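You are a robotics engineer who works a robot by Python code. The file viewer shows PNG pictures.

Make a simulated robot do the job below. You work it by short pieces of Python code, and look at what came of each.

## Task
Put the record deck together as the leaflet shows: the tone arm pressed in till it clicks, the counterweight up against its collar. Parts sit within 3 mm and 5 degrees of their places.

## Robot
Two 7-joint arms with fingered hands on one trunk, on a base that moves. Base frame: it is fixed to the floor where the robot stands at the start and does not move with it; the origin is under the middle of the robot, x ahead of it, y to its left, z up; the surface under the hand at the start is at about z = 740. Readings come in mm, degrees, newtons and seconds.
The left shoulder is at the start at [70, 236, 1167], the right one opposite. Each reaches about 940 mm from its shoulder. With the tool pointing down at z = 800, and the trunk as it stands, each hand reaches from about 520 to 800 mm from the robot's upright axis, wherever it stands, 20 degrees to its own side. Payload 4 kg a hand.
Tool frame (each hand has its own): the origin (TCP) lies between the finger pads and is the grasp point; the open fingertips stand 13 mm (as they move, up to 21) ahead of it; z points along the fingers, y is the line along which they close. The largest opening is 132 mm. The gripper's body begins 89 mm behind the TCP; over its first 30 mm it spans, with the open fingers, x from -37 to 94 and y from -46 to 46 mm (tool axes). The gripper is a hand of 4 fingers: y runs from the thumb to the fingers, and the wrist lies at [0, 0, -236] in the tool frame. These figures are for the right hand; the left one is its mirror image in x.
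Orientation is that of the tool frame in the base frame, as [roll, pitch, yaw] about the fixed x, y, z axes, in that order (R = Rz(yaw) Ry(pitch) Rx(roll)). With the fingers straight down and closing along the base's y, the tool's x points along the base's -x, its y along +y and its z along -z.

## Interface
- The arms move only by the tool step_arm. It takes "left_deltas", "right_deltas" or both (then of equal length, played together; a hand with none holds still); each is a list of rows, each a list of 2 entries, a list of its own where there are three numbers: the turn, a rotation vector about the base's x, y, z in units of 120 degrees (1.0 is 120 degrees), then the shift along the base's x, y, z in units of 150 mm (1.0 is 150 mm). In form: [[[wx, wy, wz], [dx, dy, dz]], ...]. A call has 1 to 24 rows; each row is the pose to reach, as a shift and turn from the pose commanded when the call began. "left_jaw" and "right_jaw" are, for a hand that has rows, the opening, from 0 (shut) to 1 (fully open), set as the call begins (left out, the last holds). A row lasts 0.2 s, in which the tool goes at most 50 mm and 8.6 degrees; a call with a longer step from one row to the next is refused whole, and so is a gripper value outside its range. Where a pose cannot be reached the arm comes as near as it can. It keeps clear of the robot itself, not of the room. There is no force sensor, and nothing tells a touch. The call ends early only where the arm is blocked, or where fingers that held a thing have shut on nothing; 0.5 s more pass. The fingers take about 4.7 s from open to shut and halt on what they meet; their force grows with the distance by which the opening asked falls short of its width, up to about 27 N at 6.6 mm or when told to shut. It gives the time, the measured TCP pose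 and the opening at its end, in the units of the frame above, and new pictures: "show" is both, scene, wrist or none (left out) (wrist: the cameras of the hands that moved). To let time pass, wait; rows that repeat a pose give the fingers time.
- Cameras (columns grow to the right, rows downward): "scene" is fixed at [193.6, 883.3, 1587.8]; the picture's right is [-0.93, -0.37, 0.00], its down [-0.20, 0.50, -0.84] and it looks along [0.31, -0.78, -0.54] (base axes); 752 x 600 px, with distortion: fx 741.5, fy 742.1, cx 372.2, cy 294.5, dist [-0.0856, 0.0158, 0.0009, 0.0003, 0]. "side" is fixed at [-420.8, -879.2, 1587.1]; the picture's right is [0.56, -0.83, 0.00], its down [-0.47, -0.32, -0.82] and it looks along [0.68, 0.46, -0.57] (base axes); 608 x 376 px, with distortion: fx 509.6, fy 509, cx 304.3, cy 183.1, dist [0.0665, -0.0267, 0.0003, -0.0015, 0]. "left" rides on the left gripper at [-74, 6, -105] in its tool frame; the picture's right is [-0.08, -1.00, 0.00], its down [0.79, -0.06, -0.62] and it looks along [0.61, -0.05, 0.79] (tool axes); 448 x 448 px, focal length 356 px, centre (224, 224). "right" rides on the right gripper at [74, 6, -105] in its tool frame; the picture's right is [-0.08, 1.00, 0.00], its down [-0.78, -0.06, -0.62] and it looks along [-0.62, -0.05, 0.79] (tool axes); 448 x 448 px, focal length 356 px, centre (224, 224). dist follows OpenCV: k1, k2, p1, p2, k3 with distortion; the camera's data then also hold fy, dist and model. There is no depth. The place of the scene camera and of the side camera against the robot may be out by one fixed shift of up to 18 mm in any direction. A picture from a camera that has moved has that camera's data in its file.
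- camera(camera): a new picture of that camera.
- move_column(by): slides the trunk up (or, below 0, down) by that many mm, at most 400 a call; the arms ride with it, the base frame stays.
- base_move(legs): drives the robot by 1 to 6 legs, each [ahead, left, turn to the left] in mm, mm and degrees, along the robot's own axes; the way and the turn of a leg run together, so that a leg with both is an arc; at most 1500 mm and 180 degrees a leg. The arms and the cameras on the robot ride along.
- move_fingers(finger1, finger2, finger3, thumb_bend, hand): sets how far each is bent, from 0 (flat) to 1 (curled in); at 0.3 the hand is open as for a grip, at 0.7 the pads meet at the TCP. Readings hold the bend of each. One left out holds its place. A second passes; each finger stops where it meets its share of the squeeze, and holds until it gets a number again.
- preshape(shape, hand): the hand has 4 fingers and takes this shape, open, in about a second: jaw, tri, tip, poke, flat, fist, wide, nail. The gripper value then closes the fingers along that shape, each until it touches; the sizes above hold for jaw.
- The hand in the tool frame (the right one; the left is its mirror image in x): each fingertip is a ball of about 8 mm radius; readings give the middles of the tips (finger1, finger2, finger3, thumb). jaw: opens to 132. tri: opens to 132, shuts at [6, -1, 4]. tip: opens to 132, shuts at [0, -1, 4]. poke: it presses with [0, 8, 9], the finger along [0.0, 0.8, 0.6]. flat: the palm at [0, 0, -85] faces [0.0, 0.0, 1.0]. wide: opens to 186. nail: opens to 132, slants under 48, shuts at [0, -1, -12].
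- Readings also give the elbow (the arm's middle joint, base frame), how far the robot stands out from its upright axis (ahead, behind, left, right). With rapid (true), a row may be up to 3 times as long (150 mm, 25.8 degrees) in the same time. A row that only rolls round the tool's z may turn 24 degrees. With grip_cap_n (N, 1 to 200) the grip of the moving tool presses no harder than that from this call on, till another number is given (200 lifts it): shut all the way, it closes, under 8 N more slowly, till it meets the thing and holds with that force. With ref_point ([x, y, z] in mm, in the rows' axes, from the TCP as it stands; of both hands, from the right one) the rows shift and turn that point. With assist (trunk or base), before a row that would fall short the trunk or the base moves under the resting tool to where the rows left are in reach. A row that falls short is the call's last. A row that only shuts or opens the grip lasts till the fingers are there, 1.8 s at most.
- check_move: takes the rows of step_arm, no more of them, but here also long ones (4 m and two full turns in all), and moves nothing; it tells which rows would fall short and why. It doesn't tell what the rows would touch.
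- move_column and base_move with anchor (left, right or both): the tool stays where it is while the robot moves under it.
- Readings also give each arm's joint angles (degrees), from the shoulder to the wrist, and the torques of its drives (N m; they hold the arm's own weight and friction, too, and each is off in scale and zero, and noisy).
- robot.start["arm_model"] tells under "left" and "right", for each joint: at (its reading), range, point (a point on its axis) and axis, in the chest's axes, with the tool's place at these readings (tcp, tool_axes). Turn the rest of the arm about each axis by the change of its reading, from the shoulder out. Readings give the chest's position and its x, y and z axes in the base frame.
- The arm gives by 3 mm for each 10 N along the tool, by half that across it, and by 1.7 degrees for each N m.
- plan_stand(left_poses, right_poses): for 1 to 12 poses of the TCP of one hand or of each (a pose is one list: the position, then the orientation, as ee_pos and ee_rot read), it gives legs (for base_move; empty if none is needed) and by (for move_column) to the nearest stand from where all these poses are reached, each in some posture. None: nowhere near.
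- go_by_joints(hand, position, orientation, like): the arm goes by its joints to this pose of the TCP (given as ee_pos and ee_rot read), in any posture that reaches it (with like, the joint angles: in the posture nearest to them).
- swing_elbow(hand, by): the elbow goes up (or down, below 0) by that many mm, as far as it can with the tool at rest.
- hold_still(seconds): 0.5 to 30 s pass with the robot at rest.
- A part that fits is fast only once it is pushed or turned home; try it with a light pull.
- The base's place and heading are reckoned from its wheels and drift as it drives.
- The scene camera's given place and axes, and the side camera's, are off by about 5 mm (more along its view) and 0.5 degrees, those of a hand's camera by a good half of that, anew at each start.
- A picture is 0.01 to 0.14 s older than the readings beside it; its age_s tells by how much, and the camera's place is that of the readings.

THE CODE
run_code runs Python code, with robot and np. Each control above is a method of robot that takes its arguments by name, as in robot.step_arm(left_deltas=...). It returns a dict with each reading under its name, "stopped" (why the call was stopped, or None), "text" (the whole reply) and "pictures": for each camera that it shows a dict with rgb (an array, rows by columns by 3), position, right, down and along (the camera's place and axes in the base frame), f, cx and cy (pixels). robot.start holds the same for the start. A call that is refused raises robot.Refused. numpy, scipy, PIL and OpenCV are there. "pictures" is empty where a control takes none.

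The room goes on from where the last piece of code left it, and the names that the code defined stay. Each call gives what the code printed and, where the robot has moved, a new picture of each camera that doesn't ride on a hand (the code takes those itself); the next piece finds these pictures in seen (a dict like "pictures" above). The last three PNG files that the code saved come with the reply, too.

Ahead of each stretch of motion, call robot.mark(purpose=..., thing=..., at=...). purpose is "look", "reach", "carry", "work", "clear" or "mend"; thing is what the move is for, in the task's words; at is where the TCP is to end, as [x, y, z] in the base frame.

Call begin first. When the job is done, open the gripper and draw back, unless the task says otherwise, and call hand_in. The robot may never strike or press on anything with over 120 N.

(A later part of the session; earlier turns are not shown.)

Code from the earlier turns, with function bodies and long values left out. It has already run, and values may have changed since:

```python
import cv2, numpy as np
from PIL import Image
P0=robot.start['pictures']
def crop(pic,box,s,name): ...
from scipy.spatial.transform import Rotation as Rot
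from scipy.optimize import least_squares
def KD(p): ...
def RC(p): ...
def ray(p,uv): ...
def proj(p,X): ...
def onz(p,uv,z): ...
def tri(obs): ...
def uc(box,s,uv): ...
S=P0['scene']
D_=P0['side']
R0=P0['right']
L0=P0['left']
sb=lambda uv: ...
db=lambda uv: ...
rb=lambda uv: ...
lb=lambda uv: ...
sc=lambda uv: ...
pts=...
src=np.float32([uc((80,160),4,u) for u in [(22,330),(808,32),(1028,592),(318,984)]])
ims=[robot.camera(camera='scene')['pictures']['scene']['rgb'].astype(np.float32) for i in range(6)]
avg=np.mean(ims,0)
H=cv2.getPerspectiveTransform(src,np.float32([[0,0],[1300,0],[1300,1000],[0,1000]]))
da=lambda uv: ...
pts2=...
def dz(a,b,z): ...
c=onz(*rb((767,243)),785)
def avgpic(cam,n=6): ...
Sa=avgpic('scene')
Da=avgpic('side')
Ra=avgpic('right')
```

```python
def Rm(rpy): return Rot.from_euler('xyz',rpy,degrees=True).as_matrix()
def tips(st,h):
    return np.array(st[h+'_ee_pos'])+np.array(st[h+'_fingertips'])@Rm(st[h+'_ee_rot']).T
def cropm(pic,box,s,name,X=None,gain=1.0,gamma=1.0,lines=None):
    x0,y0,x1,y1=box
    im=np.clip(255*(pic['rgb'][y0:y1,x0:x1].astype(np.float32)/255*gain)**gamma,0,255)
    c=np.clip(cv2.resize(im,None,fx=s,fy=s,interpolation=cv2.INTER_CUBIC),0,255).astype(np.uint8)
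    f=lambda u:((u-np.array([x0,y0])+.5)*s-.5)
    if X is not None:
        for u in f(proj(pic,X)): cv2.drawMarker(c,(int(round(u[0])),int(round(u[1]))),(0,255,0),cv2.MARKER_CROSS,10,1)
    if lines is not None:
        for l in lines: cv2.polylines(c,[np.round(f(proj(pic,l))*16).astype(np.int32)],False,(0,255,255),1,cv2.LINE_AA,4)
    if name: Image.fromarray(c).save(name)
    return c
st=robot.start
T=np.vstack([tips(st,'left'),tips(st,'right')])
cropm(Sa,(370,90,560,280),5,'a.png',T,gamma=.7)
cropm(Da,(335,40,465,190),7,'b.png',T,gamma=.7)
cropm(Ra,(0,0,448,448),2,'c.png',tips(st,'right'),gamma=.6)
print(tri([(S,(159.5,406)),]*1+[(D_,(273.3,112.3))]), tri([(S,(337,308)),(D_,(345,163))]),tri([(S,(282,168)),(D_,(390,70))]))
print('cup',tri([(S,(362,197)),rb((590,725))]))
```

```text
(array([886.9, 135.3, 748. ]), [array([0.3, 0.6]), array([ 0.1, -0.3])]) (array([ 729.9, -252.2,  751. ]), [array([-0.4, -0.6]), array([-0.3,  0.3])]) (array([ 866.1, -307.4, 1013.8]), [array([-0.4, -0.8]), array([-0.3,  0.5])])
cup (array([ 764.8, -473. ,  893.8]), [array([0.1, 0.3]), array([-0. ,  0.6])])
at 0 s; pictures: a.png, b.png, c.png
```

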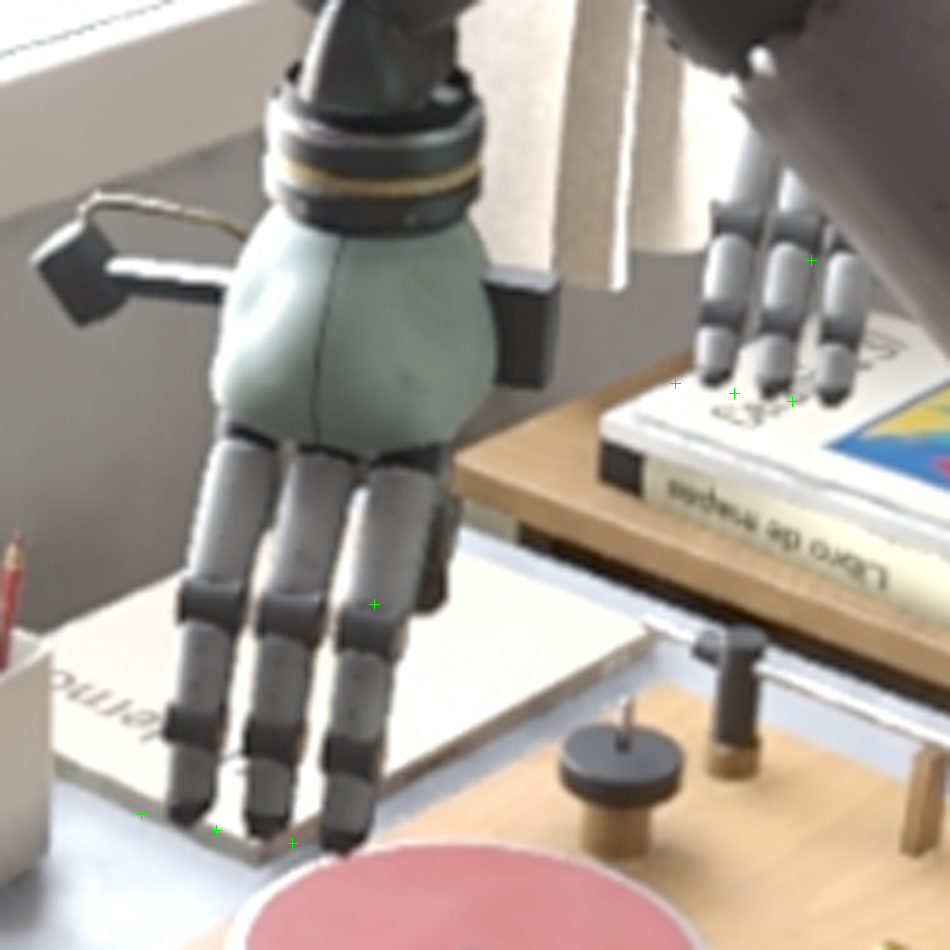

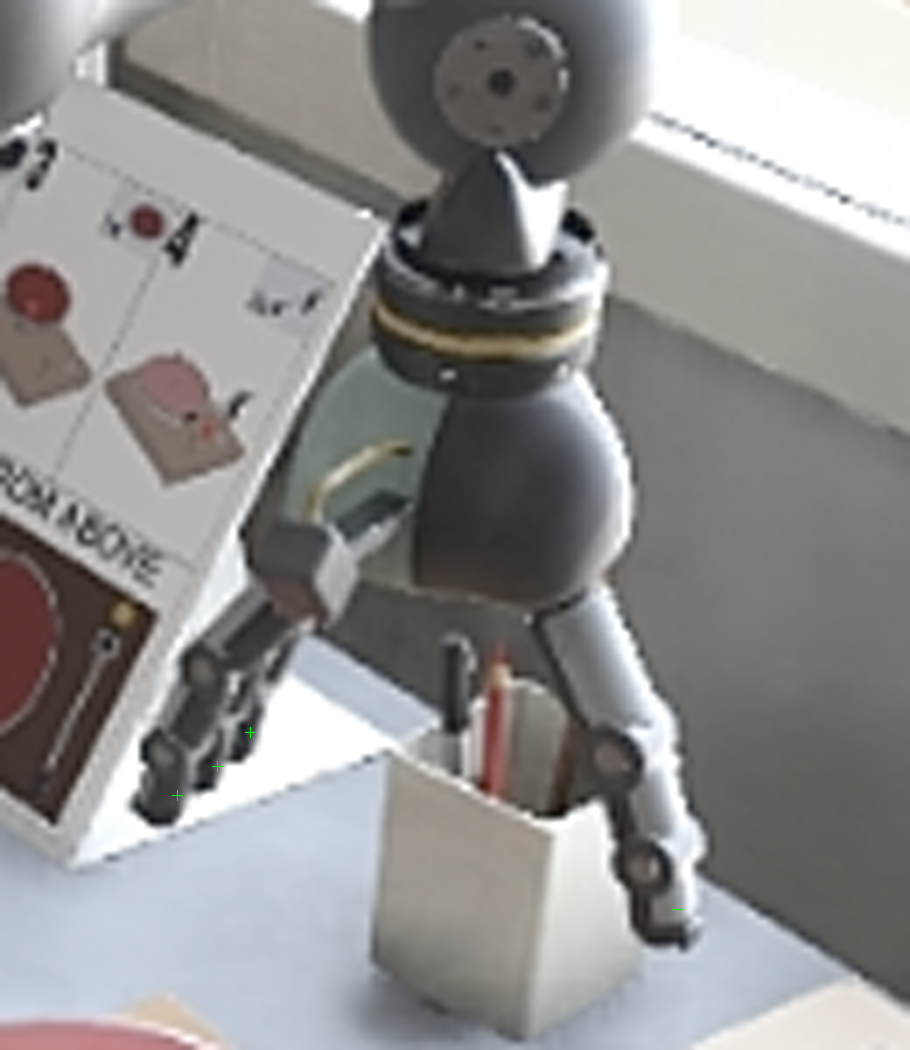

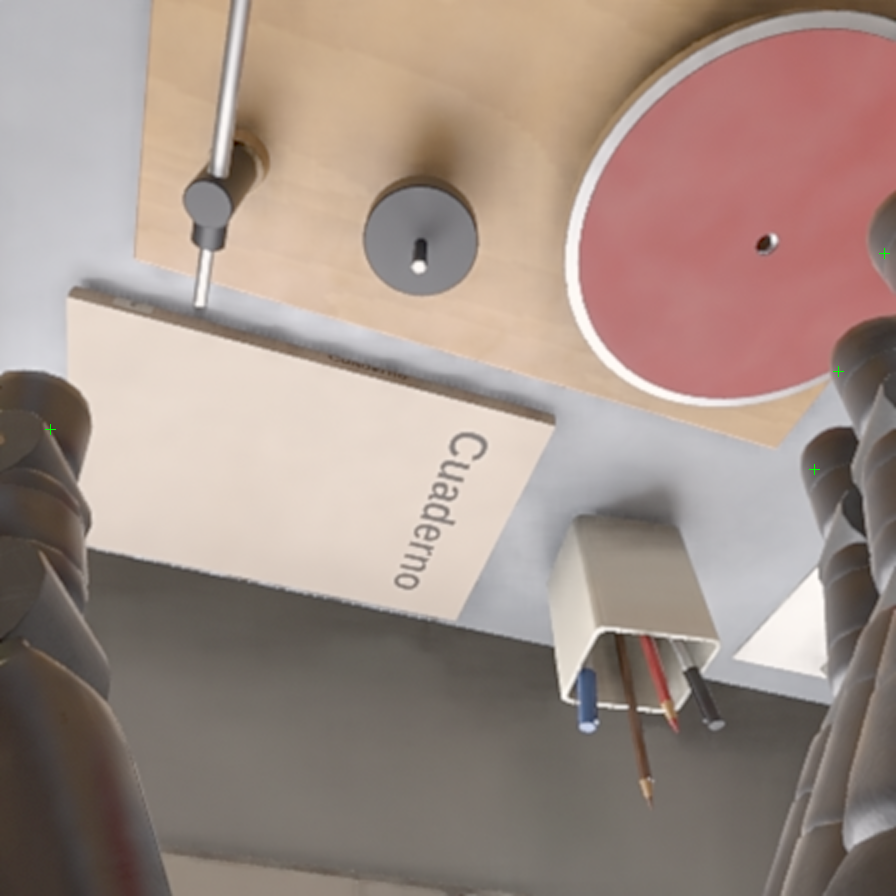

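```python
r=robot.camera(camera='right'); print(r['text']); print({k:v for k,v in r['pictures']['right'].items() if k!='rgb'})
VIEWS={}  # name -> (cam, pic)
OBS=[]    # (view, point, uv, sigma)
FIX={}    # point -> (xyz, sigma)
VIEWS['S']=('scene',Sa);VIEWS['D']=('side',Da);VIEWS['R0']=('right',Ra);VIEWS['L0']=('left',L0)
nm={id(S):'S',id(D_):'D',id(R0):'R0',id(L0):'L0'}
for k,o in {**pts,**pts2}.items():
    for p,uv in o: OBS.append((nm[id(p)],k,np.array(uv),0.5))
tl=tips(st,'left');tr=tips(st,'right')
for i in range(4): FIX['tl%d'%i]=(tl[i],0.8);FIX['tr%d'%i]=(tr[i],0.8)
for k,uv in {'tl0':(190,797),'tl1':(267,812),'tl2':(344,828),'tr2':(715,368),'tr1':(775,378),'tr0':(833,386)}.items(): OBS.append(('S',k,np.array(uc((370,90),5,uv)),1.0))
for k,uv in {'tr0':(158,797),'tr3':(668,922)}.items(): OBS.append(('D',k,np.array(uc((335,40),7,uv)),1.0))
for k,uv in {'tr3':(33,422),'tr1':(877,365),'tr2':(840,466)}.items(): OBS.append(('R0',k,np.array(uc((0,0),2,uv)),3.0))
EXTRA=[]
def orth(M):
    u,s,v=np.linalg.svd(M);return u@v
def corr(p,d):
    q=dict(p);R=orth(RC(p))
    q['position']=np.array(p['position'])+R.T@d[:3]
    R2=Rot.from_rotvec(np.radians(d[3:6])).as_matrix().T@R
    q['right'],q['down'],q['along']=R2
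    return q
CAL={c:np.zeros(6) for c in ['scene','side','right','left']};SH=np.zeros(3);PV={};PT={}
def calp(cam,p,view=None,CAL_=None,SH_=None,PV_=None):
    CAL_=CAL if CAL_ is None else CAL_;SH_=SH if SH_ is None else SH_;PV_=PV if PV_ is None else PV_
    q=corr(p,CAL_[cam]+(PV_[view] if view in PV_ else 0))
    if cam in('scene','side'): q['position']=q['position']+SH_
    return q
def V(v): return calp(*VIEWS[v],v)
SIGV=np.array([.3]*3+[.06]*3)
def BA(verbose=True):
    global CAL,SH,PV,PT,COV
    names=sorted({o[1] for o in OBS}); hv=[v for v in VIEWS if VIEWS[v][0] in('left','right') and any(o[0]==v for o in OBS)]
    cams=list(CAL)
    for n in names:
        if n not in PT:
            ob=[(V(o[0]),o[2]) for o in OBS if o[1]==n]
            PT[n]=FIX[n][0] if n in FIX else (tri(ob)[0] if len(ob)>1 else onz(*ob[0],780))
    x0=np.concatenate([CAL[c] for c in cams]+[SH]+[PV.get(v,np.zeros(6)) for v in hv]+[PT[n] for n in names])
    def un(x):
        C={c:x[6*i:6*i+6] for i,c in enumerate(cams)};s=x[24:27]
        pv={v:x[27+6*i:33+6*i] for i,v in enumerate(hv)};o=27+6*len(hv)
        return C,s,pv,{n:x[o+3*i:o+3*i+3] for i,n in enumerate(names)}
    byv={v:[o for o in OBS if o[0]==v] for v in VIEWS}; byv={v:o for v,o in byv.items() if o}
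    P_0={n:PT[n].copy() for n in names}
    def res(x):
        C,s,pv,pt=un(x);r=[]
        for v,os in byv.items():
            q=calp(*VIEWS[v],v,C,s,pv)
            r.append(((proj(q,[pt[o[1]] for o in os])-np.array([o[2] for o in os]))/np.array([o[3] for o in os])[:,None]).ravel())
        for c in cams: r.append(C[c]/(np.array([4,4,7,.4,.4,.4]) if c in('scene','side') else np.array([2.5,2.5,4,.25,.25,.25])))
        r.append(s/10)
        for v in hv: r.append(pv[v]/SIGV)
        for n in names:
            r.append((pt[n]-FIX[n][0])/FIX[n][1] if n in FIX else (pt[n]-P_0[n])/200)
        for f in EXTRA: r.append(np.atleast_1d(f(pt)))
        return np.concatenate(r)
    sol=least_squares(res,x0,loss='soft_l1',f_scale=2.,x_scale='jac')
    CAL,SH,PV,pt=un(sol.x);PT.update(pt)
    if verbose:
        with np.printoptions(precision=2):
            print('cost',round(sol.cost,1),'n',len(OBS));print(CAL,SH)
            for v in hv: print(v,PV[v])
        for n in names:
            print(n,PT[n],{o[0]:tuple(np.round(proj(V(o[0]),PT[n])[0]-o[2],1).tolist()) for o in OBS if o[1]==n})
BA()
```

```text
taken
{'position': array([ 359.7, -528.5, 1132.1]), 'right': array([0.1, 1. , 0. ]), 'down': array([ 0.8, -0.1,  0.6]), 'along': array([ 0.6, -0. , -0.8]), 'f': 356.5, 'cx': 224.0, 'cy': 224.0, 'age_s': 0.042}
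cost 13.0 n 52
{'scene': array([-1.45,  0.3 , -1.91, -0.17, -0.05, -0.02]), 'side': array([ 0.99,  0.45,  1.02, -0.03, -0.02, -0.05]), 'right': array([-0.88,  0.45,  8.66, -0.2 , -0.17,  0.06]), 'left': array([ 0.49,  3.24, -0.35, -0.22,  0.07,  0.07])} [11.87  2.24 -3.  ]
R0 [-0.01  0.01  0.03 -0.01 -0.01  0.  ]
L0 [ 0.01  0.04 -0.   -0.01  0.    0.  ]
arm top [ 463.1 -642.1  816.4] {'S': (1.1, 0.5), 'D': (-0.1, -0.1), 'R0': (-0.0, 0.3)}
bearing [609.8  65.9 784.7] {'S': (0.1, 0.1), 'D': (0.2, -0.3)}
cw [ 352.9 -458.6  764.1] {'S': (0.0, 0.0), 'D': (0.0, -0.0)}
head [ 316.3 -578.6  808.8] {'S': (-0.1, -0.2), 'D': (-0.1, 0.2)}
pl BL [770.2 128.6 774. ] {'S': (-0.0, -0.0), 'D': (-0.1, 0.1)}
pl BR [ 646.2 -164.5  775.9] {'S': (-0.0, -0.1), 'D': (-0.1, 0.1)}
pl FR [426.9 -74.1 773.5] {'S': (-0.0, -0.2), 'D': (0.1, 0.3), 'L0': (-0.1, 0.0)}
platter hole [ 516.8 -382.1  781.6] {'S': (0.0, -0.1), 'D': (-0.2, 0.2), 'R0': (-0.0, 0.1)}
rest foot [521.2 -63.9 775.7] {'S': (0.0, 0.0), 'D': (0.1, -0.1)}
rest top [521.5 -63.7 818.7] {'S': (-0.0, -0.0), 'D': (-0.0, 0.0)}
socket [ 614.3 -103.8  783.5] {'S': (0.1, 0.2), 'D': (0.2, -0.3)}
spindle top [ 497.9 -553.7  820.8] {'S': (0.1, -0.1), 'D': (0.1, 0.2), 'R0': (0.1, 0.0)}
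stub end [ 517.4 -665.3  804.4] {'S': (-0.3, -0.1), 'D': (0.2, -0.3), 'R0': (-0.0, -0.3)}
tl0 [ 504.8   15.1 1066.9] {'S': (0.1, 0.0)}
tl1 [ 482.    15.3 1066.8] {'S': (-0.1, 0.1)}
tl2 [ 459.2   15.7 1067.5] {'S': (-0.2, -0.4)}
tr0 [ 411.3 -460.6 1020.9] {'S': (-0.3, -0.2), 'D': (0.7, 0.7)}
tr1 [ 434.5 -461.9 1020. ] {'S': (-0.5, -0.2), 'R0': (-0.7, -2.2)}
tr2 [ 457.7 -461.5 1020.2] {'S': (-0.3, -0.1), 'R0': (1.5, -0.3)}
tr3 [ 434.8 -610.8 1021.3] {'D': (-0.0, -0.4), 'R0': (-0.5, 0.3)}
tray c1 [ 678.6 -332.3  745.8] {'S': (-0.1, -0.3), 'D': (-0.8, 0.2), 'R0': (-0.2, 0.0)}
tray c2 [ 405.1 -214.1  745.5] {'S': (-0.1, 0.3), 'D': (-0.0, -0.2), 'L0': (0.2, 0.1)}
tray c3 [ 239.3 -598.9  745.7] {'S': (-0.0, -0.0), 'D': (-0.0, 0.0)}
tray c4 [ 512.9 -717.3  746. ] {'D': (0.1, -0.1), 'R0': (0.0, -0.1)}
at 0 s; pictures: none, as the robot has not moved
```

```python
def circ(c,r,n=(0,0,1),N=48):
    n=np.array(n,float);n/=np.linalg.norm(n);a=np.cross(n,[1,0,0] if abs(n[0])<.7 else [0,0,1]);a/=np.linalg.norm(a);b=np.cross(n,a)
    t=np.linspace(0,2*np.pi,N+1);return np.array(c,float)+r*(np.outer(np.cos(t),a)+np.outer(np.sin(t),b))
hx,hy=PT['spindle top'][:2];px,py=PT['platter hole'][:2];ax,ay=PT['arm top'][:2]
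L=[circ([hx,hy,796],27),circ([hx,hy,782],27),circ([hx,hy,746],14.5),circ([px,py,780],98),circ([px,py,767],98),circ([ax,ay,816],10.5),circ([ax,ay,764],10.5),circ([ax,ay,746],13)]
cropm(V('S'),(405,205,565,335),7,'a.png',lines=L)
cropm(V('D'),(300,175,460,295),7,'b.png',lines=L)
for a,b in [('tray c2','tray c1'),('tray c3','tray c4'),('pl FR','pl BR'),('rest foot','socket'),('head','stub end')]:
    d=PT[b]-PT[a];print(a,b,np.degrees(np.arctan2(d[1],d[0])),np.linalg.norm(d))
RD=Rm([180,0,180])
def Rz(a): return Rot.from_euler('z',a,degrees=True).as_matrix()
def Rx(a): return Rot.from_euler('x',a,degrees=True).as_matrix()
def Ry(a): return Rot.from_euler('y',a,degrees=True).as_matrix()
CMD={h:[np.array(st[h+'_ee_pos'],float),RD.copy()] for h in('left','right')}
def row(h,p,R):
    return [(Rot.from_matrix(R@CMD[h][1].T).as_rotvec(degrees=True)/120).tolist(),((np.array(p)-CMD[h][0])/150).tolist()]
def chk(**kw):
    r=robot.check_move(**{h+'_deltas':[row(h,*w) for w in ws] for h,ws in kw.items()});print(r['text']);return r
RT=Rz(-23)@RD
chk(right=[([498,-554,880],RT),([498,-554,794],RT),([498,-554,880],RT),([610,66,900],RT),([610,66,797],RT),([614,-104,900],RT),([614,-104,820],RT),([690,-136,825],RT),([353,-459,900],RT),([353,-459,765],RT),([463,-642,900],RT),([463,-642,800],RT)])
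```

```text
tray c2 tray c1 -23.391739471839273 297.9067008392004
tray c3 tray c4 -23.398878511701888 298.1522418810275
pl FR pl BR -22.405499427178306 237.1980401175172
rest foot socket -23.211335771442688 101.6602677010306
head stub end -23.310978373794306 219.05638175310747
right hand would fall short: row 4, 5, 6, 7, 8, 9 (row 4: joint 1, 2 at its end (1 is at the shoulder); short by 280.0 mm and 0.0 degrees; another posture of the arm reaches the last pose; with assist the robot looks for a place from which the rows are in reach)
right fingertips at the last pose, as now bent (base frame): [[469.0, -563.0, 796.0], [490.0, -572.0, 796.0], [511.0, -581.0, 796.0], [432.0, -709.0, 797.0]]
at 0 s; pictures: scene, side, a.png, b.png
```

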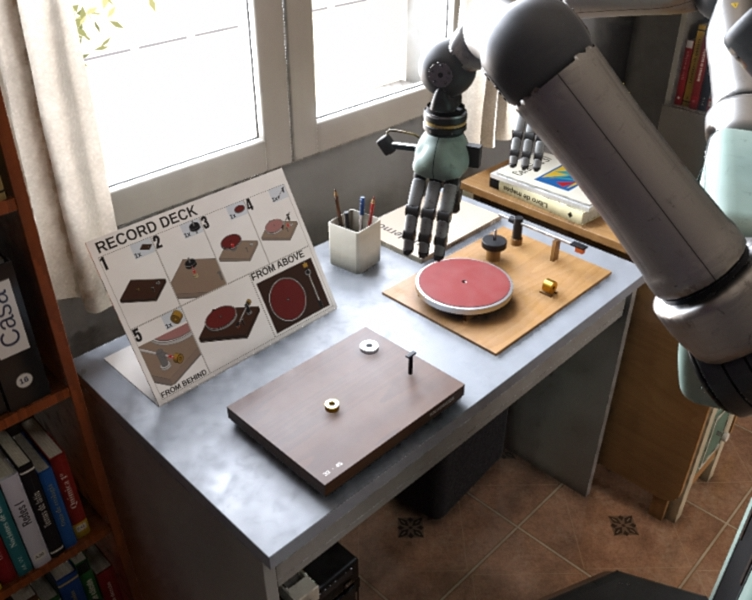

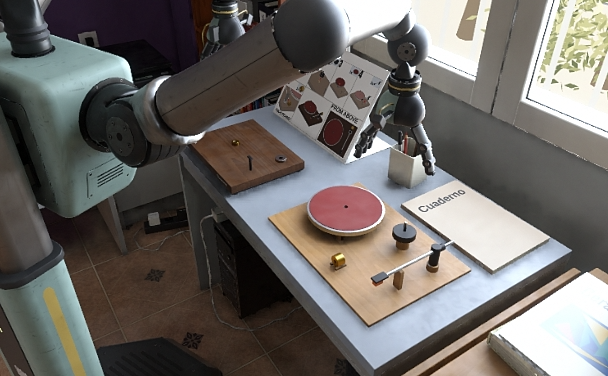

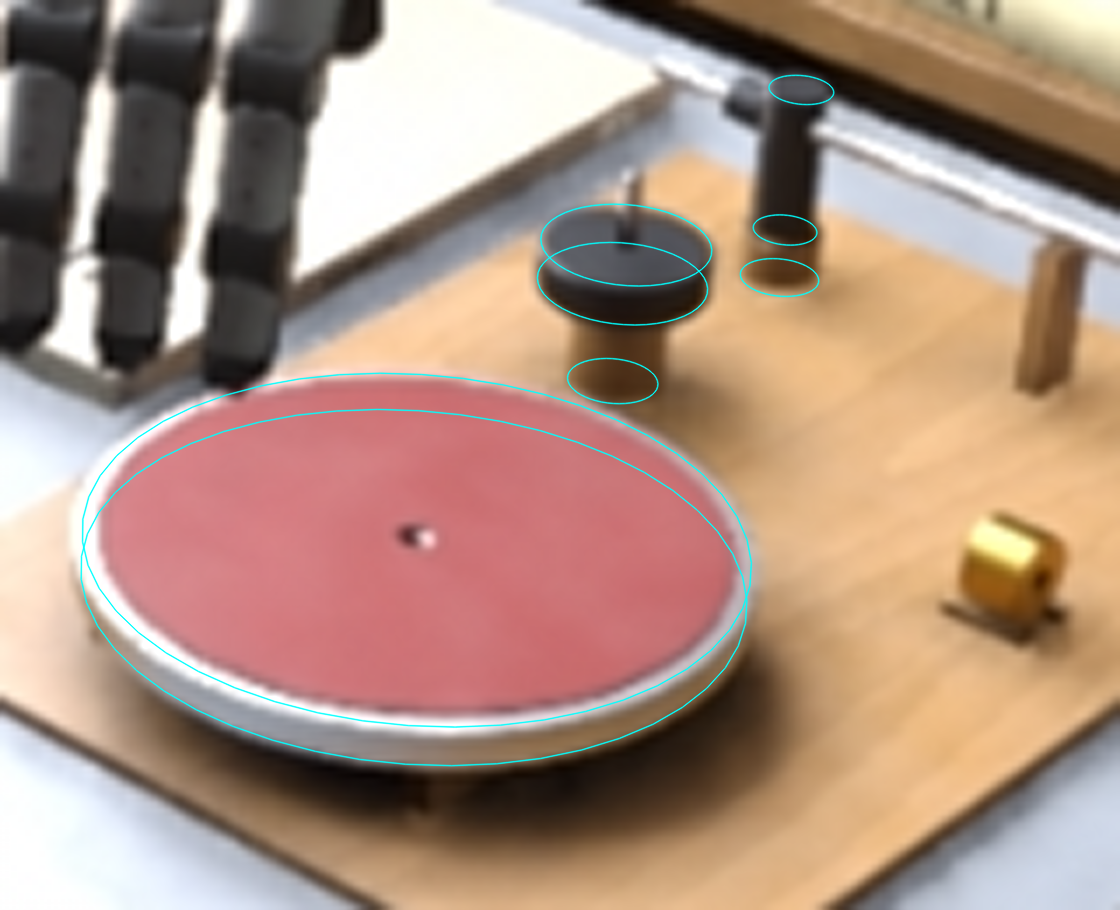

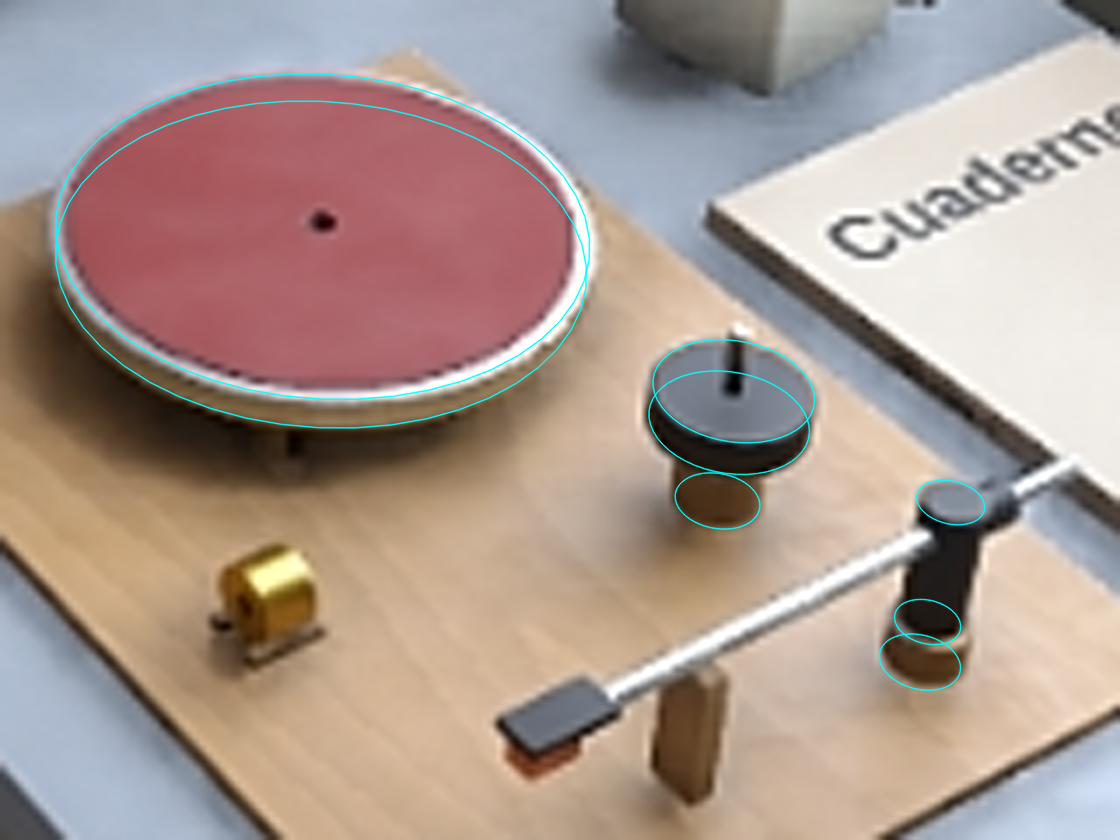

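```python
AM=st['arm_model'];CH=np.array(st['chest position']);CA=np.array(st['chest axes']).T
def fk(h,q,ch=None,ca=None):
    ch=CH if ch is None else ch; ca=CA if ca is None else ca
    m=AM[h];R=np.eye(3);t=np.zeros(3);P=[]
    for i in range(7):
        a=np.array(m['axis'][i]);p=np.array(m['point'][i]);P.append(R@p+t)
        Ri=cv2.Rodrigues(a/np.linalg.norm(a)*np.radians(q[i]-m['at'][i]))[0]
        t=R@(p-Ri@p)+t;R=R@Ri
    return ch+ca@(R@np.array(m['tcp'])+t),ca@R@np.array(m['tool_axes']).T,ch+np.array(P)@ca.T
def ik(h,p,R,q0,w=0.02,ch=None,ca=None,wc=0.0):
    rg=np.array(AM[h]['range']);mid=rg.mean(1);hw=(rg[:,1]-rg[:,0])/2
    def f(q):
        a,b,_=fk(h,q,ch,ca);return np.concatenate([a-p,3*Rot.from_matrix(orth(b@R.T)).as_rotvec(degrees=True),w*(q-q0),wc*((q-mid)/hw)**6])
    s=least_squares(f,np.clip(q0,rg[:,0]+.01,rg[:,1]-.01),bounds=(rg[:,0],rg[:,1]),max_nfev=60)
    return s.x,np.linalg.norm(s.fun[:6]),np.min(np.minimum(s.x-rg[:,0],rg[:,1]-s.x))
def allik(h,p,R,n=12,**k):
    rg=np.array(AM[h]['range']);out=[];rs=np.random.RandomState(0)
    for i in range(n):
        q,e,m=ik(h,np.array(p,float),R,rs.uniform(rg[:,0],rg[:,1]),w=0,wc=3,**k)
        if e<1 and not any(np.abs(q-o).max()<15 for o in out): out.append(q);print('  ',q,'margin',round(m),'elbow',fk(h,q,**k)[2][3])
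for p in [[498,-554,794],[610,66,797],[610,66,900],[614,-104,820],[690,-136,825],[353,-459,765]]:
    print(p);allik('right',p,RT)
ws=[([498,-554,880],RT),([498,-554,794],RT),([498,-554,880],RT),([610,66,900],RT),([610,66,797],RT),([614,-104,900],RT),([614,-104,820],RT),([690,-136,825],RT)]
r=robot.check_move(right_deltas=[row('right',*w) for w in ws],left_deltas=[row('left',[560,330,1000],RD)]*len(ws));print(r['text'])
```

```text
[498, -554, 794]
   [ 103.5   67.9 -121.6   78.2  -72.3    8.8   33.3] margin 12 elbow [ 225.3 -546.6 1187.2]
   [101.6   7.3 117.9  80.8  62.6  15.9 113.9] margin 21 elbow [ 407.1 -306.6 1221.2]
   [-52.  128.5   7.9  85.2 -40.7  26.2  51.6] margin 14 elbow [ 262.3 -504.2 1277.4]
[610, 66, 797]
   [  95.6  -14.3 -121.7   46.8  -68.3   26.2   87.7] margin 9 elbow [ 400.1 -123.1 1182.8]
   [  43.5  -18.7  -30.1   61.9   25.3 -109.7  -56.9] margin 4 elbow [ 313.  -108.7  950.8]
[610, 66, 900]
   [ 109.6  -13.6 -124.8   54.   -67.9   38.1   92.2] margin 9 elbow [ 388.4 -128.  1261.3]
[614, -104, 820]
   [ 102.5   12.8 -120.6   73.7  -66.4   19.3   84.6] margin 18 elbow [ 410.1 -285.6 1225.9]
[690, -136, 825]
   [  97.9    3.3 -126.3   43.3  -69.6   31.1   66.2] margin 14 elbow [ 417.6 -229.6 1196.1]
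   [103.5 -20.  142.9  50.5  57.1  39.2 166.7] margin 3 elbow [ 399.7 -134.  1220.3]
   [  48.6   -6.    -9.3   62.2    8.5 -111.2  -64.3] margin 4 elbow [ 349.4 -193.6  962.1]
[353, -459, 765]
   [  84.8   88.1 -102.1  118.   -74.7   -8.2   51.8] margin 9 elbow [ 111.5 -581.  1156.5]
   [103.   -5.6 120.9 119.6  58.   -2.5  93.2] margin 17 elbow [ 413.2 -228.1 1229.3]
   [-29.9 110.6  -3.5 120.2 -51.3  -0.7  57.9] margin 24 elbow [ 157.5 -560.7 1255.6]
right hand would fall short: row 4, 5, 6, 7, 8 (row 4: joint 1, 2 at its end (1 is at the shoulder); short by 281.0 mm and 0.0 degrees; another posture of the arm reaches the last pose; with assist the robot looks for a place from which the rows are in reach)
left fingertips at the last pose, as now bent (base frame): [[582.0, 405.0, 996.0], [559.0, 405.0, 996.0], [536.0, 405.0, 996.0], [559.0, 255.0, 997.0]]
right fingertips at the last pose, as now bent (base frame): [[696.0, -57.0, 821.0], [717.0, -66.0, 821.0], [738.0, -75.0, 821.0], [659.0, -203.0, 822.0]]
at 0 s; pictures: scene, side
```

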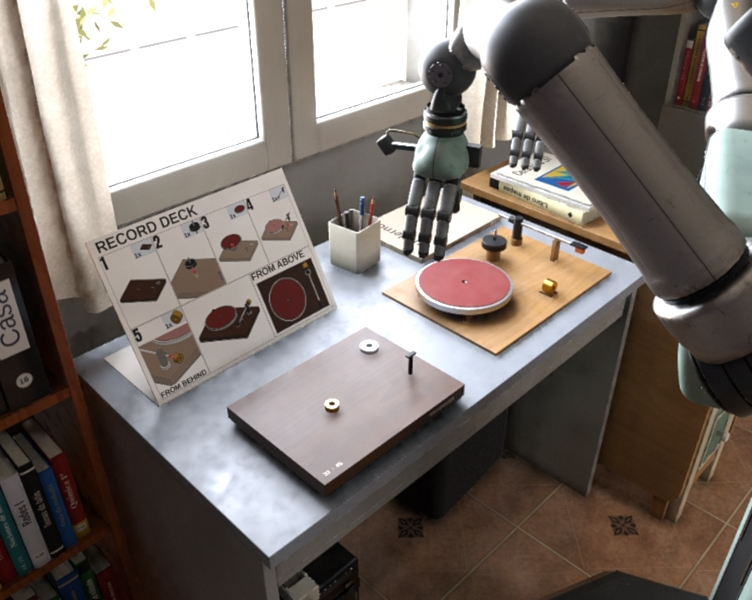

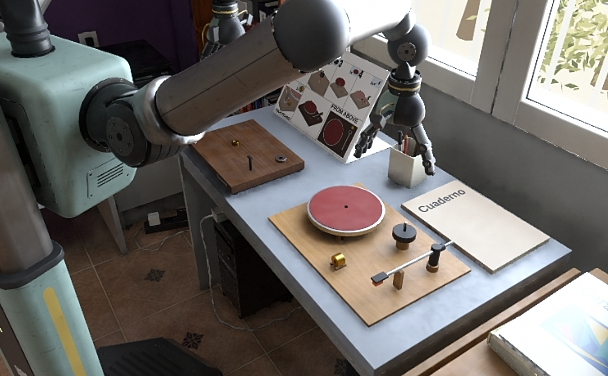

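```python
qr0=np.array(st['right_joint angles']);ql0=np.array(st['left_joint angles'])
for z in (900,880):
    q1,e,m=ik('right',np.array([498,-554,z]),RT,np.array([115,65,-125,80,-72,20,35.]),wc=3);print(q1,e,m)
    for t in np.linspace(0,1,9):
        p,R,J=fk('right',qr0+(q1-qr0)*t);print(round(t,2),p,R[:,2].round(2),J[3])
def toolcam(h,p,R):
    p0=VIEWS['R0' if h=='right' else 'L0'][1];Rt=Rm(st[h+'_ee_rot']);t=np.array(st[h+'_ee_pos'])
    q=dict(p0);q['position']=np.array(p)+R@Rt.T@(p0['position']-t)
    for k in('right','down','along'): q[k]=R@Rt.T@p0[k]
    return q
for yaw,p in [(25,[600,260,880]),(20,[620,250,880]),(30,[590,240,870])]:
    R=Rz(yaw)@Rx(-55)@RD;c=toolcam('left',p,R);print(yaw,c['position'],proj(c,[PT['bearing'],PT['socket'],PT['rest top'],PT['bearing']+[0,0,70]]).ravel(),ik('left',np.array(p),R,ql0,wc=3))
for th in (50,):
  for ya in (0,8):
    for c in ([517,-382,775],[517,-382,860],[610,66,860],[610,66,807]):
        u=Rz(ya)@[0,1,0]
        a=ik('left',np.array(c)+95*u,Rz(ya)@Rx(-th)@RD,np.array([100,0,-110,70,-40,20,-90.]),wc=3)
        b=ik('right',np.array(c)-95*u,Rz(ya)@Rx(th)@RD,np.array([100,30,-120,70,-40,20,60.]),wc=3)
        print(th,ya,c,'L',a[0],round(a[1]),round(a[2]),'R',b[0],round(b[1]),round(b[2]))
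```

```text
[ 127.5   65.4 -137.1   81.1  -80.2   16.4   33.9] 0.08924921146957082 3.8062397709218203
0.0 [ 431.1 -531.3 1028.2] [ 0. -0. -1.] [ 138.5 -514.4 1364. ]
0.12 [ 386.5 -589.9 1005.2] [ 0.1  0.1 -1. ] [  82.  -543.7 1328.5]
0.25 [ 358.4 -608.2  955.1] [ 0.1  0.2 -1. ] [  51.  -565.2 1277.1]
0.38 [ 356.  -593.   897.9] [ 0.1  0.3 -0.9] [  48.7 -578.4 1223.5]
0.5 [ 375.7 -558.4  851.7] [ 0.1  0.4 -0.9] [  72.1 -583.4 1180.9]
0.62 [ 407.2 -522.3  826.2] [ 0.1  0.4 -0.9] [ 112.6 -581.  1159.8]
0.75 [ 441.8 -502.4  824.2] [ 0.   0.3 -0.9] [ 158.  -572.4 1165.3]
0.88 [ 474.1 -511.3  847.3] [-0.   0.2 -1. ] [ 195.6 -558.9 1196.8]
1.0 [ 498. -554.  900.] [ 0.  0. -1.] [ 214.4 -541.8 1248.5]
[ 123.4   66.4 -134.3   81.   -78.9   14.6   34. ] 0.07757786118215662 5.106528763848374
0.0 [ 431.1 -531.3 1028.2] [ 0. -0. -1.] [ 138.5 -514.4 1364. ]
0.12 [ 387.8 -590.3 1004.9] [ 0.1  0.1 -1. ] [  83.4 -543.3 1329.2]
0.25 [ 359.4 -610.7  955.1] [ 0.1  0.2 -1. ] [  52.5 -564.6 1279.1]
0.38 [ 355.5 -598.3  897.4] [ 0.1  0.3 -1. ] [  48.9 -577.9 1226.2]
0.5 [ 373.2 -566.1  849.2] [ 0.1  0.3 -0.9] [  70.3 -583.3 1183.2]
0.62 [ 403.4 -531.   820.3] [ 0.1  0.4 -0.9] [ 108.9 -581.4 1159.9]
0.75 [ 437.8 -509.9  814.2] [ 0.   0.3 -0.9] [ 153.7 -573.4 1161.7]
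0.88 [ 471.1 -515.7  832.7] [-0.   0.2 -1. ] [ 192.9 -560.6 1188.8]
1.0 [ 498. -554.  880.] [ 0.  0. -1.] [ 215.8 -544.  1236.5]
25 [630.1 371.8 936.3] [243.8 147.8 299.2 156.  287.7 232.3 312.4 173.7] (array([  89.9,   70.3, -108.1,   96.5,  -24.9,   29.7, -116.8]), np.float64(0.019123204863838318), np.float64(38.9418826702626))
20 [659.7 358.7 936.3] [237.7 150.9 299.8 147.4 289.2 227.1 307.4 177.8] (array([  89.6,   64.4, -107.4,   88.8,  -27.1,   35.9, -120.1]), np.float64(0.016738727026852633), np.float64(39.55983184541533))
30 [610.2 354.  926.3] [241.9 155.1 296.  172.2 282.8 250.3 315.  183.5] (array([  88.2,   72. , -108.5,  103.5,  -20.8,   20.3, -112.1]), np.float64(0.02172599777100336), np.float64(38.47236539561938))
50 0 [517, -382, 775] L [  75.4   -1.4 -104.7   69.3  -24.4    8.5 -108.9] 0 22 R [  85.7   54.1 -134.8   42.8  -46.    81.1    5.6] 0 12
50 0 [517, -382, 860] L [  84.5    1.  -101.8   77.6  -28.3    8.2 -100.8] 0 24 R [ 101.7   55.9 -142.6   49.5  -61.3   81.7   -2.7] 0 4
50 0 [610, 66, 860] L [  92.2   47.7 -111.4   80.1  -35.4   43.9 -131.2] 0 36 R [  86.8   37.2 -102.7   82.8  -35.    31.7   57.5] 0 44
50 0 [610, 66, 807] L [  86.9   45.3 -113.1   75.9  -30.7   43.8 -133. ] 0 34 R [  81.6   35.  -103.6   78.4  -32.4   31.3   53.7] 0 43
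50 8 [517, -382, 775] L [  74.3    0.7 -104.3   77.6  -22.6   -4.1 -102.6] 0 24 R [  84.2   48.2 -144.2   35.7  -24.3   90.7   18.9] 0 3
50 8 [517, -382, 860] L [  83.8    2.5 -101.4   85.3  -27.8   -4.   -93.4] 0 25 R [  99.9   50.4 -147.    44.5  -59.2   87.    -7.2] 12 0
50 8 [610, 66, 860] L [  89.5   54.4 -106.8   90.4  -33.3   33.2 -124. ] 0 40 R [  88.2   30.4 -105.    70.8  -39.5   43.    48.2] 0 42
50 8 [610, 66, 807] L [  84.2   52.  -108.5   86.2  -28.8   32.8 -126.7] 0 38 R [  83.2   28.  -106.1   65.9  -37.2   42.8   44.8] 0 41
at 0 s; pictures: none, as the robot has not moved
```

```python
TIPS=np.array([[23,74,13],[-23,74,13],[0,-76,13],[94,6,-95.]])
for p1,tilt in [([490,-545,950],0),([490,-545,950],10),([490,-540,950],20),([490,-540,930],20),([490,-535,930],25)]:
    q1,e,m=ik('right',np.array(p1),Rz(-23)@Rx(tilt)@RD,np.array([115,65,-125,80,-72,20,35.]),wc=3)
    lows=[]
    for t in np.linspace(0,1,17):
        p,R,J=fk('right',qr0+(q1-qr0)*t);T=p+TIPS@R.T;lows.append((T[:,2].min(),p[2],*T[T[:,2].argmin(),:2]))
    lows=np.array(lows);print(p1,tilt,q1,round(e,1),round(m),lows[lows[:,0].argmin()],lows[:,1].min())
```

```text
[490, -545, 950] 0 [ 138.5   63.3 -144.1   84.1  -83.3   20.5   35.2] 0.1 1 [ 802.   845.   384.3 -550.1] 845.041004796093
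[490, -545, 950] 10 [ 138.6   68.9 -141.1   80.7  -82.9   25.    29.5] 0.1 1 [ 816.3  863.2  382.3 -572. ] 863.0974241934327
[490, -540, 950] 20 [ 137.1   73.6 -137.7   77.8  -82.3   30.4   24.9] 0.1 2 [ 827.6  878.5  397.6 -574.1] 878.4959203391628
[490, -540, 930] 20 [ 132.4   75.  -134.3   78.2  -80.8   28.8   25. ] 0.1 3 [ 822.   871.8  392.2 -583.6] 871.8401719909245
[490, -535, 930] 25 [ 130.6   77.1 -131.9   77.1  -80.1   31.9   23.3] 0.1 4 [ 827.4  879.5  390.7 -587.8] 879.528618301609
at 0 s; pictures: none, as the robot has not moved
```

```python
def rpy(R): return Rot.from_matrix(R).as_euler('xyz',degrees=True).tolist()
LOG=[]
robot.mark(purpose='reach',thing='hub with spindle',at=[498,-554,794])
for p1,tilt in [([490,-548,935],0),([490,-545,935],10),([490,-540,935],20),([480,-535,935],28)]:
    R1=Rz(-23)@Rx(tilt)@RD
    q1,e,m=ik('right',np.array(p1),R1,np.array([115,65,-125,80,-72,20,35.]),wc=3)
    try:
        r=robot.go_by_joints(hand='right',position=p1,orientation=rpy(R1),like=q1.tolist())
        CMD['right']=[np.array(p1,float),R1];LOG.append((r,{h:[a.copy() for a in CMD[h]] for h in CMD}));print(p1,tilt,r['text']);break
    except robot.Refused as ex: print(p1,tilt,'refused',ex)
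```

```text
[490, -548, 935] 0 clock: 6.7
left_ee_pos: [481.6, -58.9, 1072.4]
left_ee_rot: [180.0, -0.1, 180.0]
left_grip_width: 131.9
left_shape: jaw
left_bend: [0.3, 0.3, 0.3, 0.3]
left_fingertips: [[-23.2, 73.9, 5.7], [-0.4, 74.1, 5.9], [22.3, 74.5, 5.0], [-0.6, -76.5, 3.9]]
left_joint angles: [135.8, -0.9, -111.5, 87.5, -70.0, 46.7, -92.1]
left_joint torques: [16.58, 6.46, 5.24, -5.61, 0.04, 0.03, 0.0]
left_elbow: [320.3, 201.2, 1405.8]
right_ee_pos: [489.8, -548.6, 934.6]
right_ee_rot: [179.8, 0.0, 157.2]
right_grip_width: 131.8
right_shape: jaw
right_bend: [0.3, 0.3, 0.3, 0.3]
right_fingertips: [[23.0, 74.6, 4.8], [0.0, 73.5, 5.8], [-23.3, 74.3, 5.2], [-0.5, -75.4, 3.6]]
right_joint angles: [136.8, 65.1, -142.2, 84.8, -83.3, 18.5, 35.1]
right_joint torques: [14.74, -11.16, 8.2, -2.13, -0.02, -0.25, 0.03]
right_elbow: [202.0, -541.5, 1271.3]
trunk travel left (down, up): [-646.0, 294.0]
robot x, y, heading: [1.5, 0.1, -0.0]
stands out: [582.0, 288.0, 298.0, 633.0]
chest position: [4.0, -1.9, 1166.6]
chest axes: [[1.0, 0.0, -0.0032], [0.0, 1.0, 0.0021], [0.0032, -0.0021, 1.0]]
at 7 s; pictures: scene, side
```

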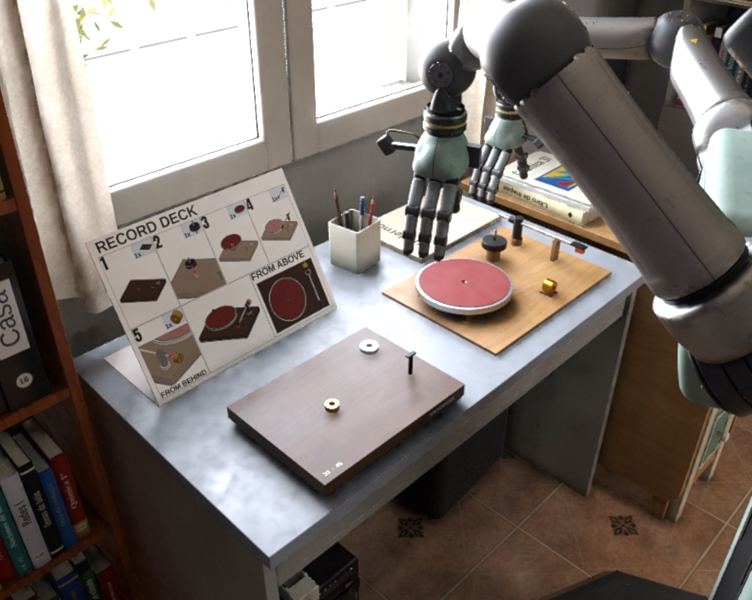

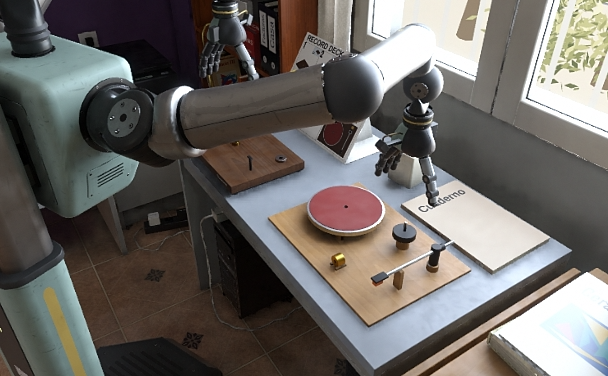

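```python
def snap(name,cam,n=5):
    p=avgpic(cam,n);VIEWS[name]=(cam,p)
    if cam in('left','right'):
        rr=LOG[-1][0];Rt=Rm(rr[cam+'_ee_rot']);p['ee']=(np.array(rr[cam+'_ee_pos']),Rt);p['cmd']=[a.copy() for a in CMD[cam]]
        with np.printoptions(precision=2):
            print(name,'cam in tool (read)',Rt.T@(p['position']-p['ee'][0]),Rot.from_matrix(orth(Rt.T@RC(p).T)).as_euler('xyz',degrees=True),'(cmd)',CMD[cam][1].T@(p['position']-CMD[cam][0]),Rot.from_matrix(orth(CMD[cam][1].T@RC(p).T)).as_euler('xyz',degrees=True))
    return V(name)
Rt=Rm(st['right_ee_rot']);print(Rt.T@(R0['position']-np.array(st['right_ee_pos'])),Rot.from_matrix(orth(Rt.T@RC(R0).T)).as_euler('xyz',degrees=True))
v=snap('R1','right')
cropm(v,(0,0,448,448),2.5,'a.png',X=[PT[k] for k in ['spindle top','arm top','stub end','platter hole','tray c4']],lines=L[:2])
snap('D1','side');cropm(V('D1'),(360,95,470,215),8,'b.png',tips(r,'right'),gamma=.7)
```

```text
[  74.9    7.4 -106.6] [-38.   -0.1  94.4]
R1 cam in tool (read) [  73.73    5.71 -105.88] [-37.93  -0.03  94.33] (cmd) [  73.7     4.46 -105.5 ] [-37.92   0.17  94.13]
at 7 s; pictures: a.png, b.png
```

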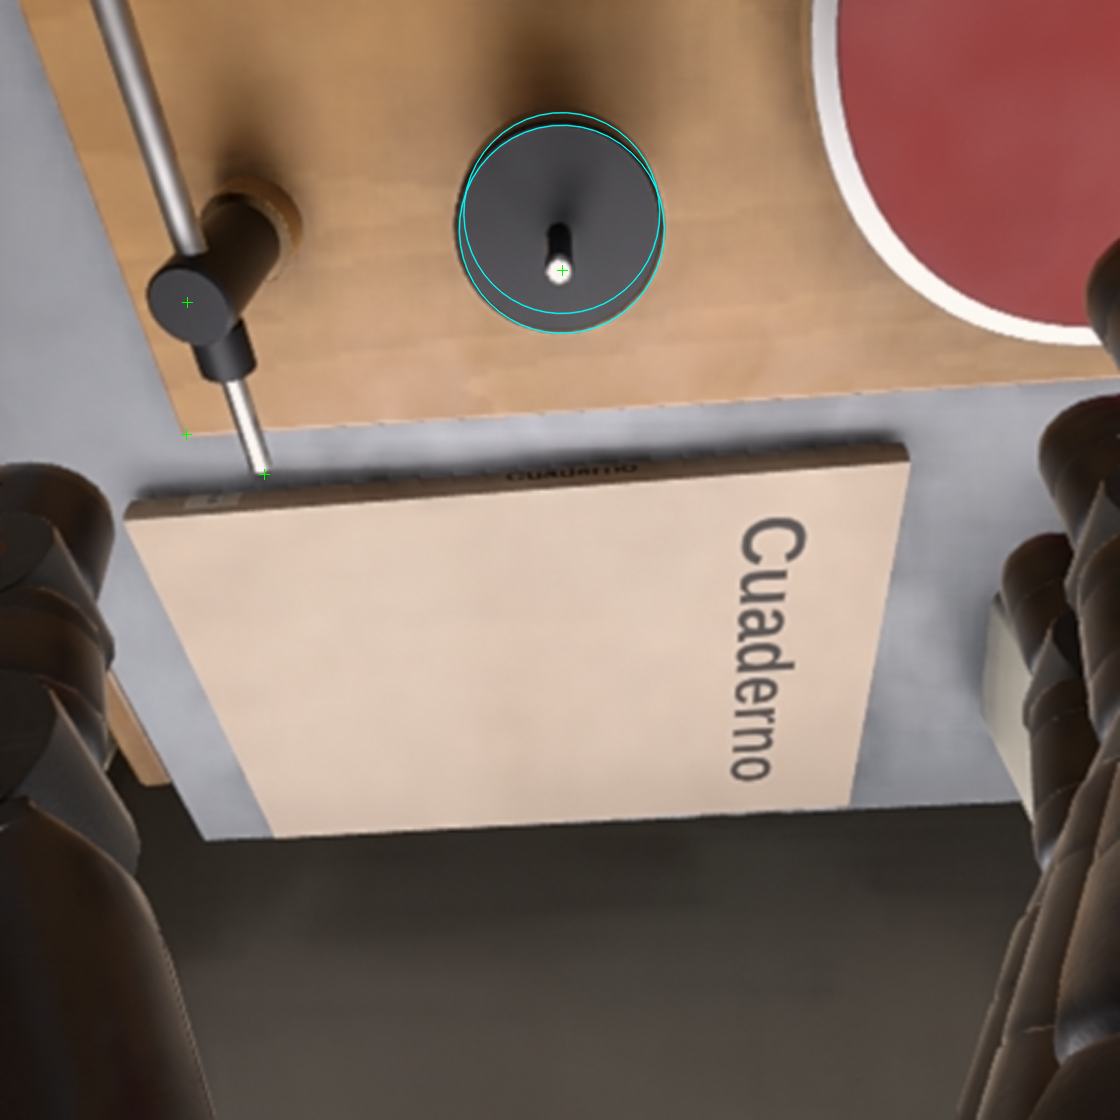

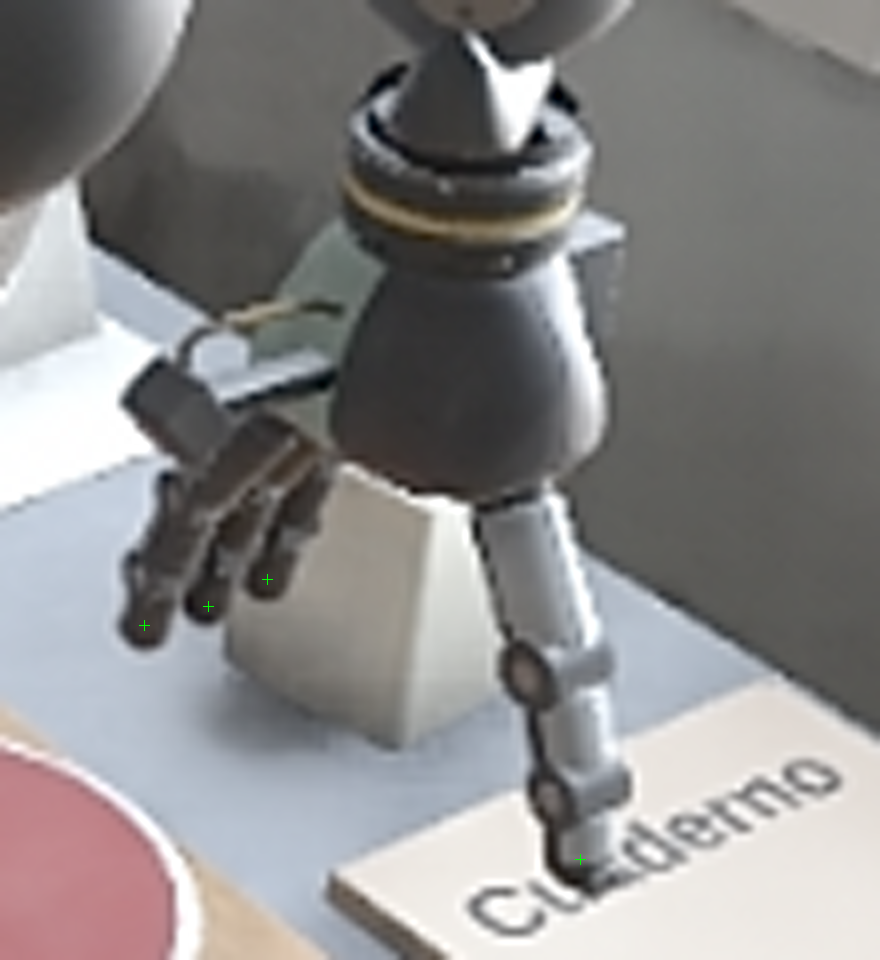

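```python
from scipy.spatial.transform import Slerp
def dense(h,ws,blend=40.,N=400):
    P=[CMD[h][0]]+[np.array(w[0],float) for w in ws];Rs=[CMD[h][1]]
    for w in ws: Rs.append(w[1] if len(w)>1 and w[1] is not None else Rs[-1])
    X=np.array([np.concatenate([p,5*Rot.from_matrix(R@Rs[0].T).as_rotvec(degrees=True)]) for p,R in zip(P,Rs)])
    out=[X[0]]
    for i in range(1,len(X)-1):
        a=X[i-1]-X[i];b=X[i+1]-X[i];la=np.linalg.norm(a);lb_=np.linalg.norm(b)
        bl=blend[i-1] if hasattr(blend,'__len__') else blend
        A=X[i]+a/la*min(bl,la/2);B=X[i]+b/lb_*min(bl,lb_/2)
        for t in np.linspace(0,1,15): out.append((1-t)**2*A+2*t*(1-t)*X[i]+t*t*B)
    out.append(X[-1]);out=np.array(out);d=np.diff(out,axis=0)
    s=np.concatenate([[0],np.cumsum(np.maximum(np.linalg.norm(d[:,:3],axis=1),np.linalg.norm(d[:,3:],axis=1))+1e-9)])
    return out,s
def prof(n,ra=3,rb=3):
    w=np.array([min(1,(i+1)/(ra+1),(n-i)/(rb+1)) for i in range(n)]);return np.cumsum(w)/w.sum()
def plan(step=36.,blend=40.,n=None,ra=2,rb=3,**kw):
    D={h:dense(h,ws,blend) for h,ws in kw.items()};Lm=max(d[1][-1] for d in D.values())
    if n is None:
        n=1
        while n<24 and np.diff(np.r_[0,prof(n,ra,rb)]).max()*Lm>step: n+=1
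    rows={}
    for h,(X,s) in D.items():
        Y=np.array([np.interp(prof(n,ra,rb)*s[-1],s,X[:,j]) for j in range(6)]).T
        rows[h+'_deltas']=[[(y[3:]/5/120).tolist(),((y[:3]-CMD[h][0])/150).tolist()] for y in Y]
    return rows
def brief(r,hs):
    print('t',r['clock'],'stopped',r['stopped'])
    for h in hs: print(h,'pos',r[h+'_ee_pos'],'err',np.array(r[h+'_ee_pos'])-CMD[h][0],'rot',r[h+'_ee_rot'],'rerr',Rot.from_matrix(Rm(r[h+'_ee_rot'])@CMD[h][1].T).as_rotvec(degrees=True),'w',r[h+'_grip_width'],'\n  q',r[h+'_joint angles'],'tau',r[h+'_joint torques'],'\n  tips',r[h+'_fingertips'],r[h+'_bend'])
    ex=[l for l in r['text'].split('\n') if not l.startswith(('clock','left_','right_','trunk','robot x','stands','chest'))]
    if ex: print(ex)
def send(rows,**opt):
    r=robot.step_arm(**rows,**opt);hs=[k[:-7] for k in rows]
    for h in hs:
        w,d=rows[h+'_deltas'][-1]
        CMD[h]=[CMD[h][0]+np.array(d)*150,Rot.from_rotvec(np.array(w)*120,degrees=True).as_matrix()@CMD[h][1]]
    LOG.append((r,{h:[a.copy() for a in CMD[h]] for h in CMD}));brief(r,hs);return r
def go(left=None,right=None,step=36.,blend=40.,n=None,ra=2,rb=3,check=True,**opt):
    rows=plan(step,blend,n,ra,rb,**{h:w for h,w in(('left',left),('right',right)) if w is not None})
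    if check:
        t=robot.check_move(**rows)['text']
        if 'fall short' in t: print(t);raise RuntimeError('short')
    return send(rows,**opt)
RLP=Rz(25)@Rx(-55)@RD
robot.mark(purpose='reach',thing='hub with spindle',at=[498,-553.4,791.5])
r=go(right=[([498,-553.4,850],RT)],left=[([600,250,890],RLP)],right_jaw=80/132)
v=snap('R2','right');cropm(v,(0,0,448,448),2.5,'a.png',X=[PT[k] for k in ['spindle top','arm top','stub end','platter hole','tray c4']]+list(tips(r,'right')),lines=L[:2])
v=snap('L1','left');cropm(v,(0,0,448,448),2.5,'b.png',X=[PT[k] for k in PT if k[:2] not in('tl','tr') or k.startswith('tray')])
```

```text
t 10.3 stopped None
left pos [598.5, 248.9, 891.6] err [-1.5 -1.1  1.6] rot [-125.1, 0.1, -154.9] rerr [ 0.1 -0.   0.1] w 132.0 
  q [100.8, 69.7, -120.6, 99.6, -19.9, 28.9, -112.5] tau [15.23, -1.69, 9.26, 0.4, 1.53, 0.29, 0.03] 
  tips [[-23.2, 73.9, 5.7], [-0.4, 74.1, 5.9], [22.3, 74.5, 5.0], [-0.6, -76.5, 3.9]] [0.3, 0.3, 0.3, 0.3]
right pos [495.8, -552.6, 850.5] err [-2.2  0.8  0.5] rot [179.8, 0.0, 157.2] rerr [ 0.2 -0.1  0.2] w 79.9 
  q [120.3, 67.4, -134.5, 82.3, -75.2, 13.3, 35.0] tau [14.7, -7.99, 7.94, -2.31, 0.04, -0.06, 0.03] 
  tips [[23.6, 47.0, 4.7], [-0.1, 46.5, 5.3], [-22.5, 47.3, 4.5], [0.2, -49.9, 3.2]] [0.46, 0.46, 0.46, 0.45]
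["left joints allow a turn about the tool's z of: [60.0, -290.0]", "right joints allow a turn about the tool's z of: [140.0, -210.0]"]
R2 cam in tool (read) [  72.6     6.63 -106.78] [-38.04   0.05  94.39] (cmd) [  74.96    5.88 -107.3 ] [-38.03   0.25  94.19]
L1 cam in tool (read) [ -76.71    7.4  -106.82] [-38.02   0.03 -94.34] (cmd) [ -74.63    5.67 -107.64] [-37.87  -0.06 -94.32]
at 10 s; pictures: scene, side, a.png, b.png
```

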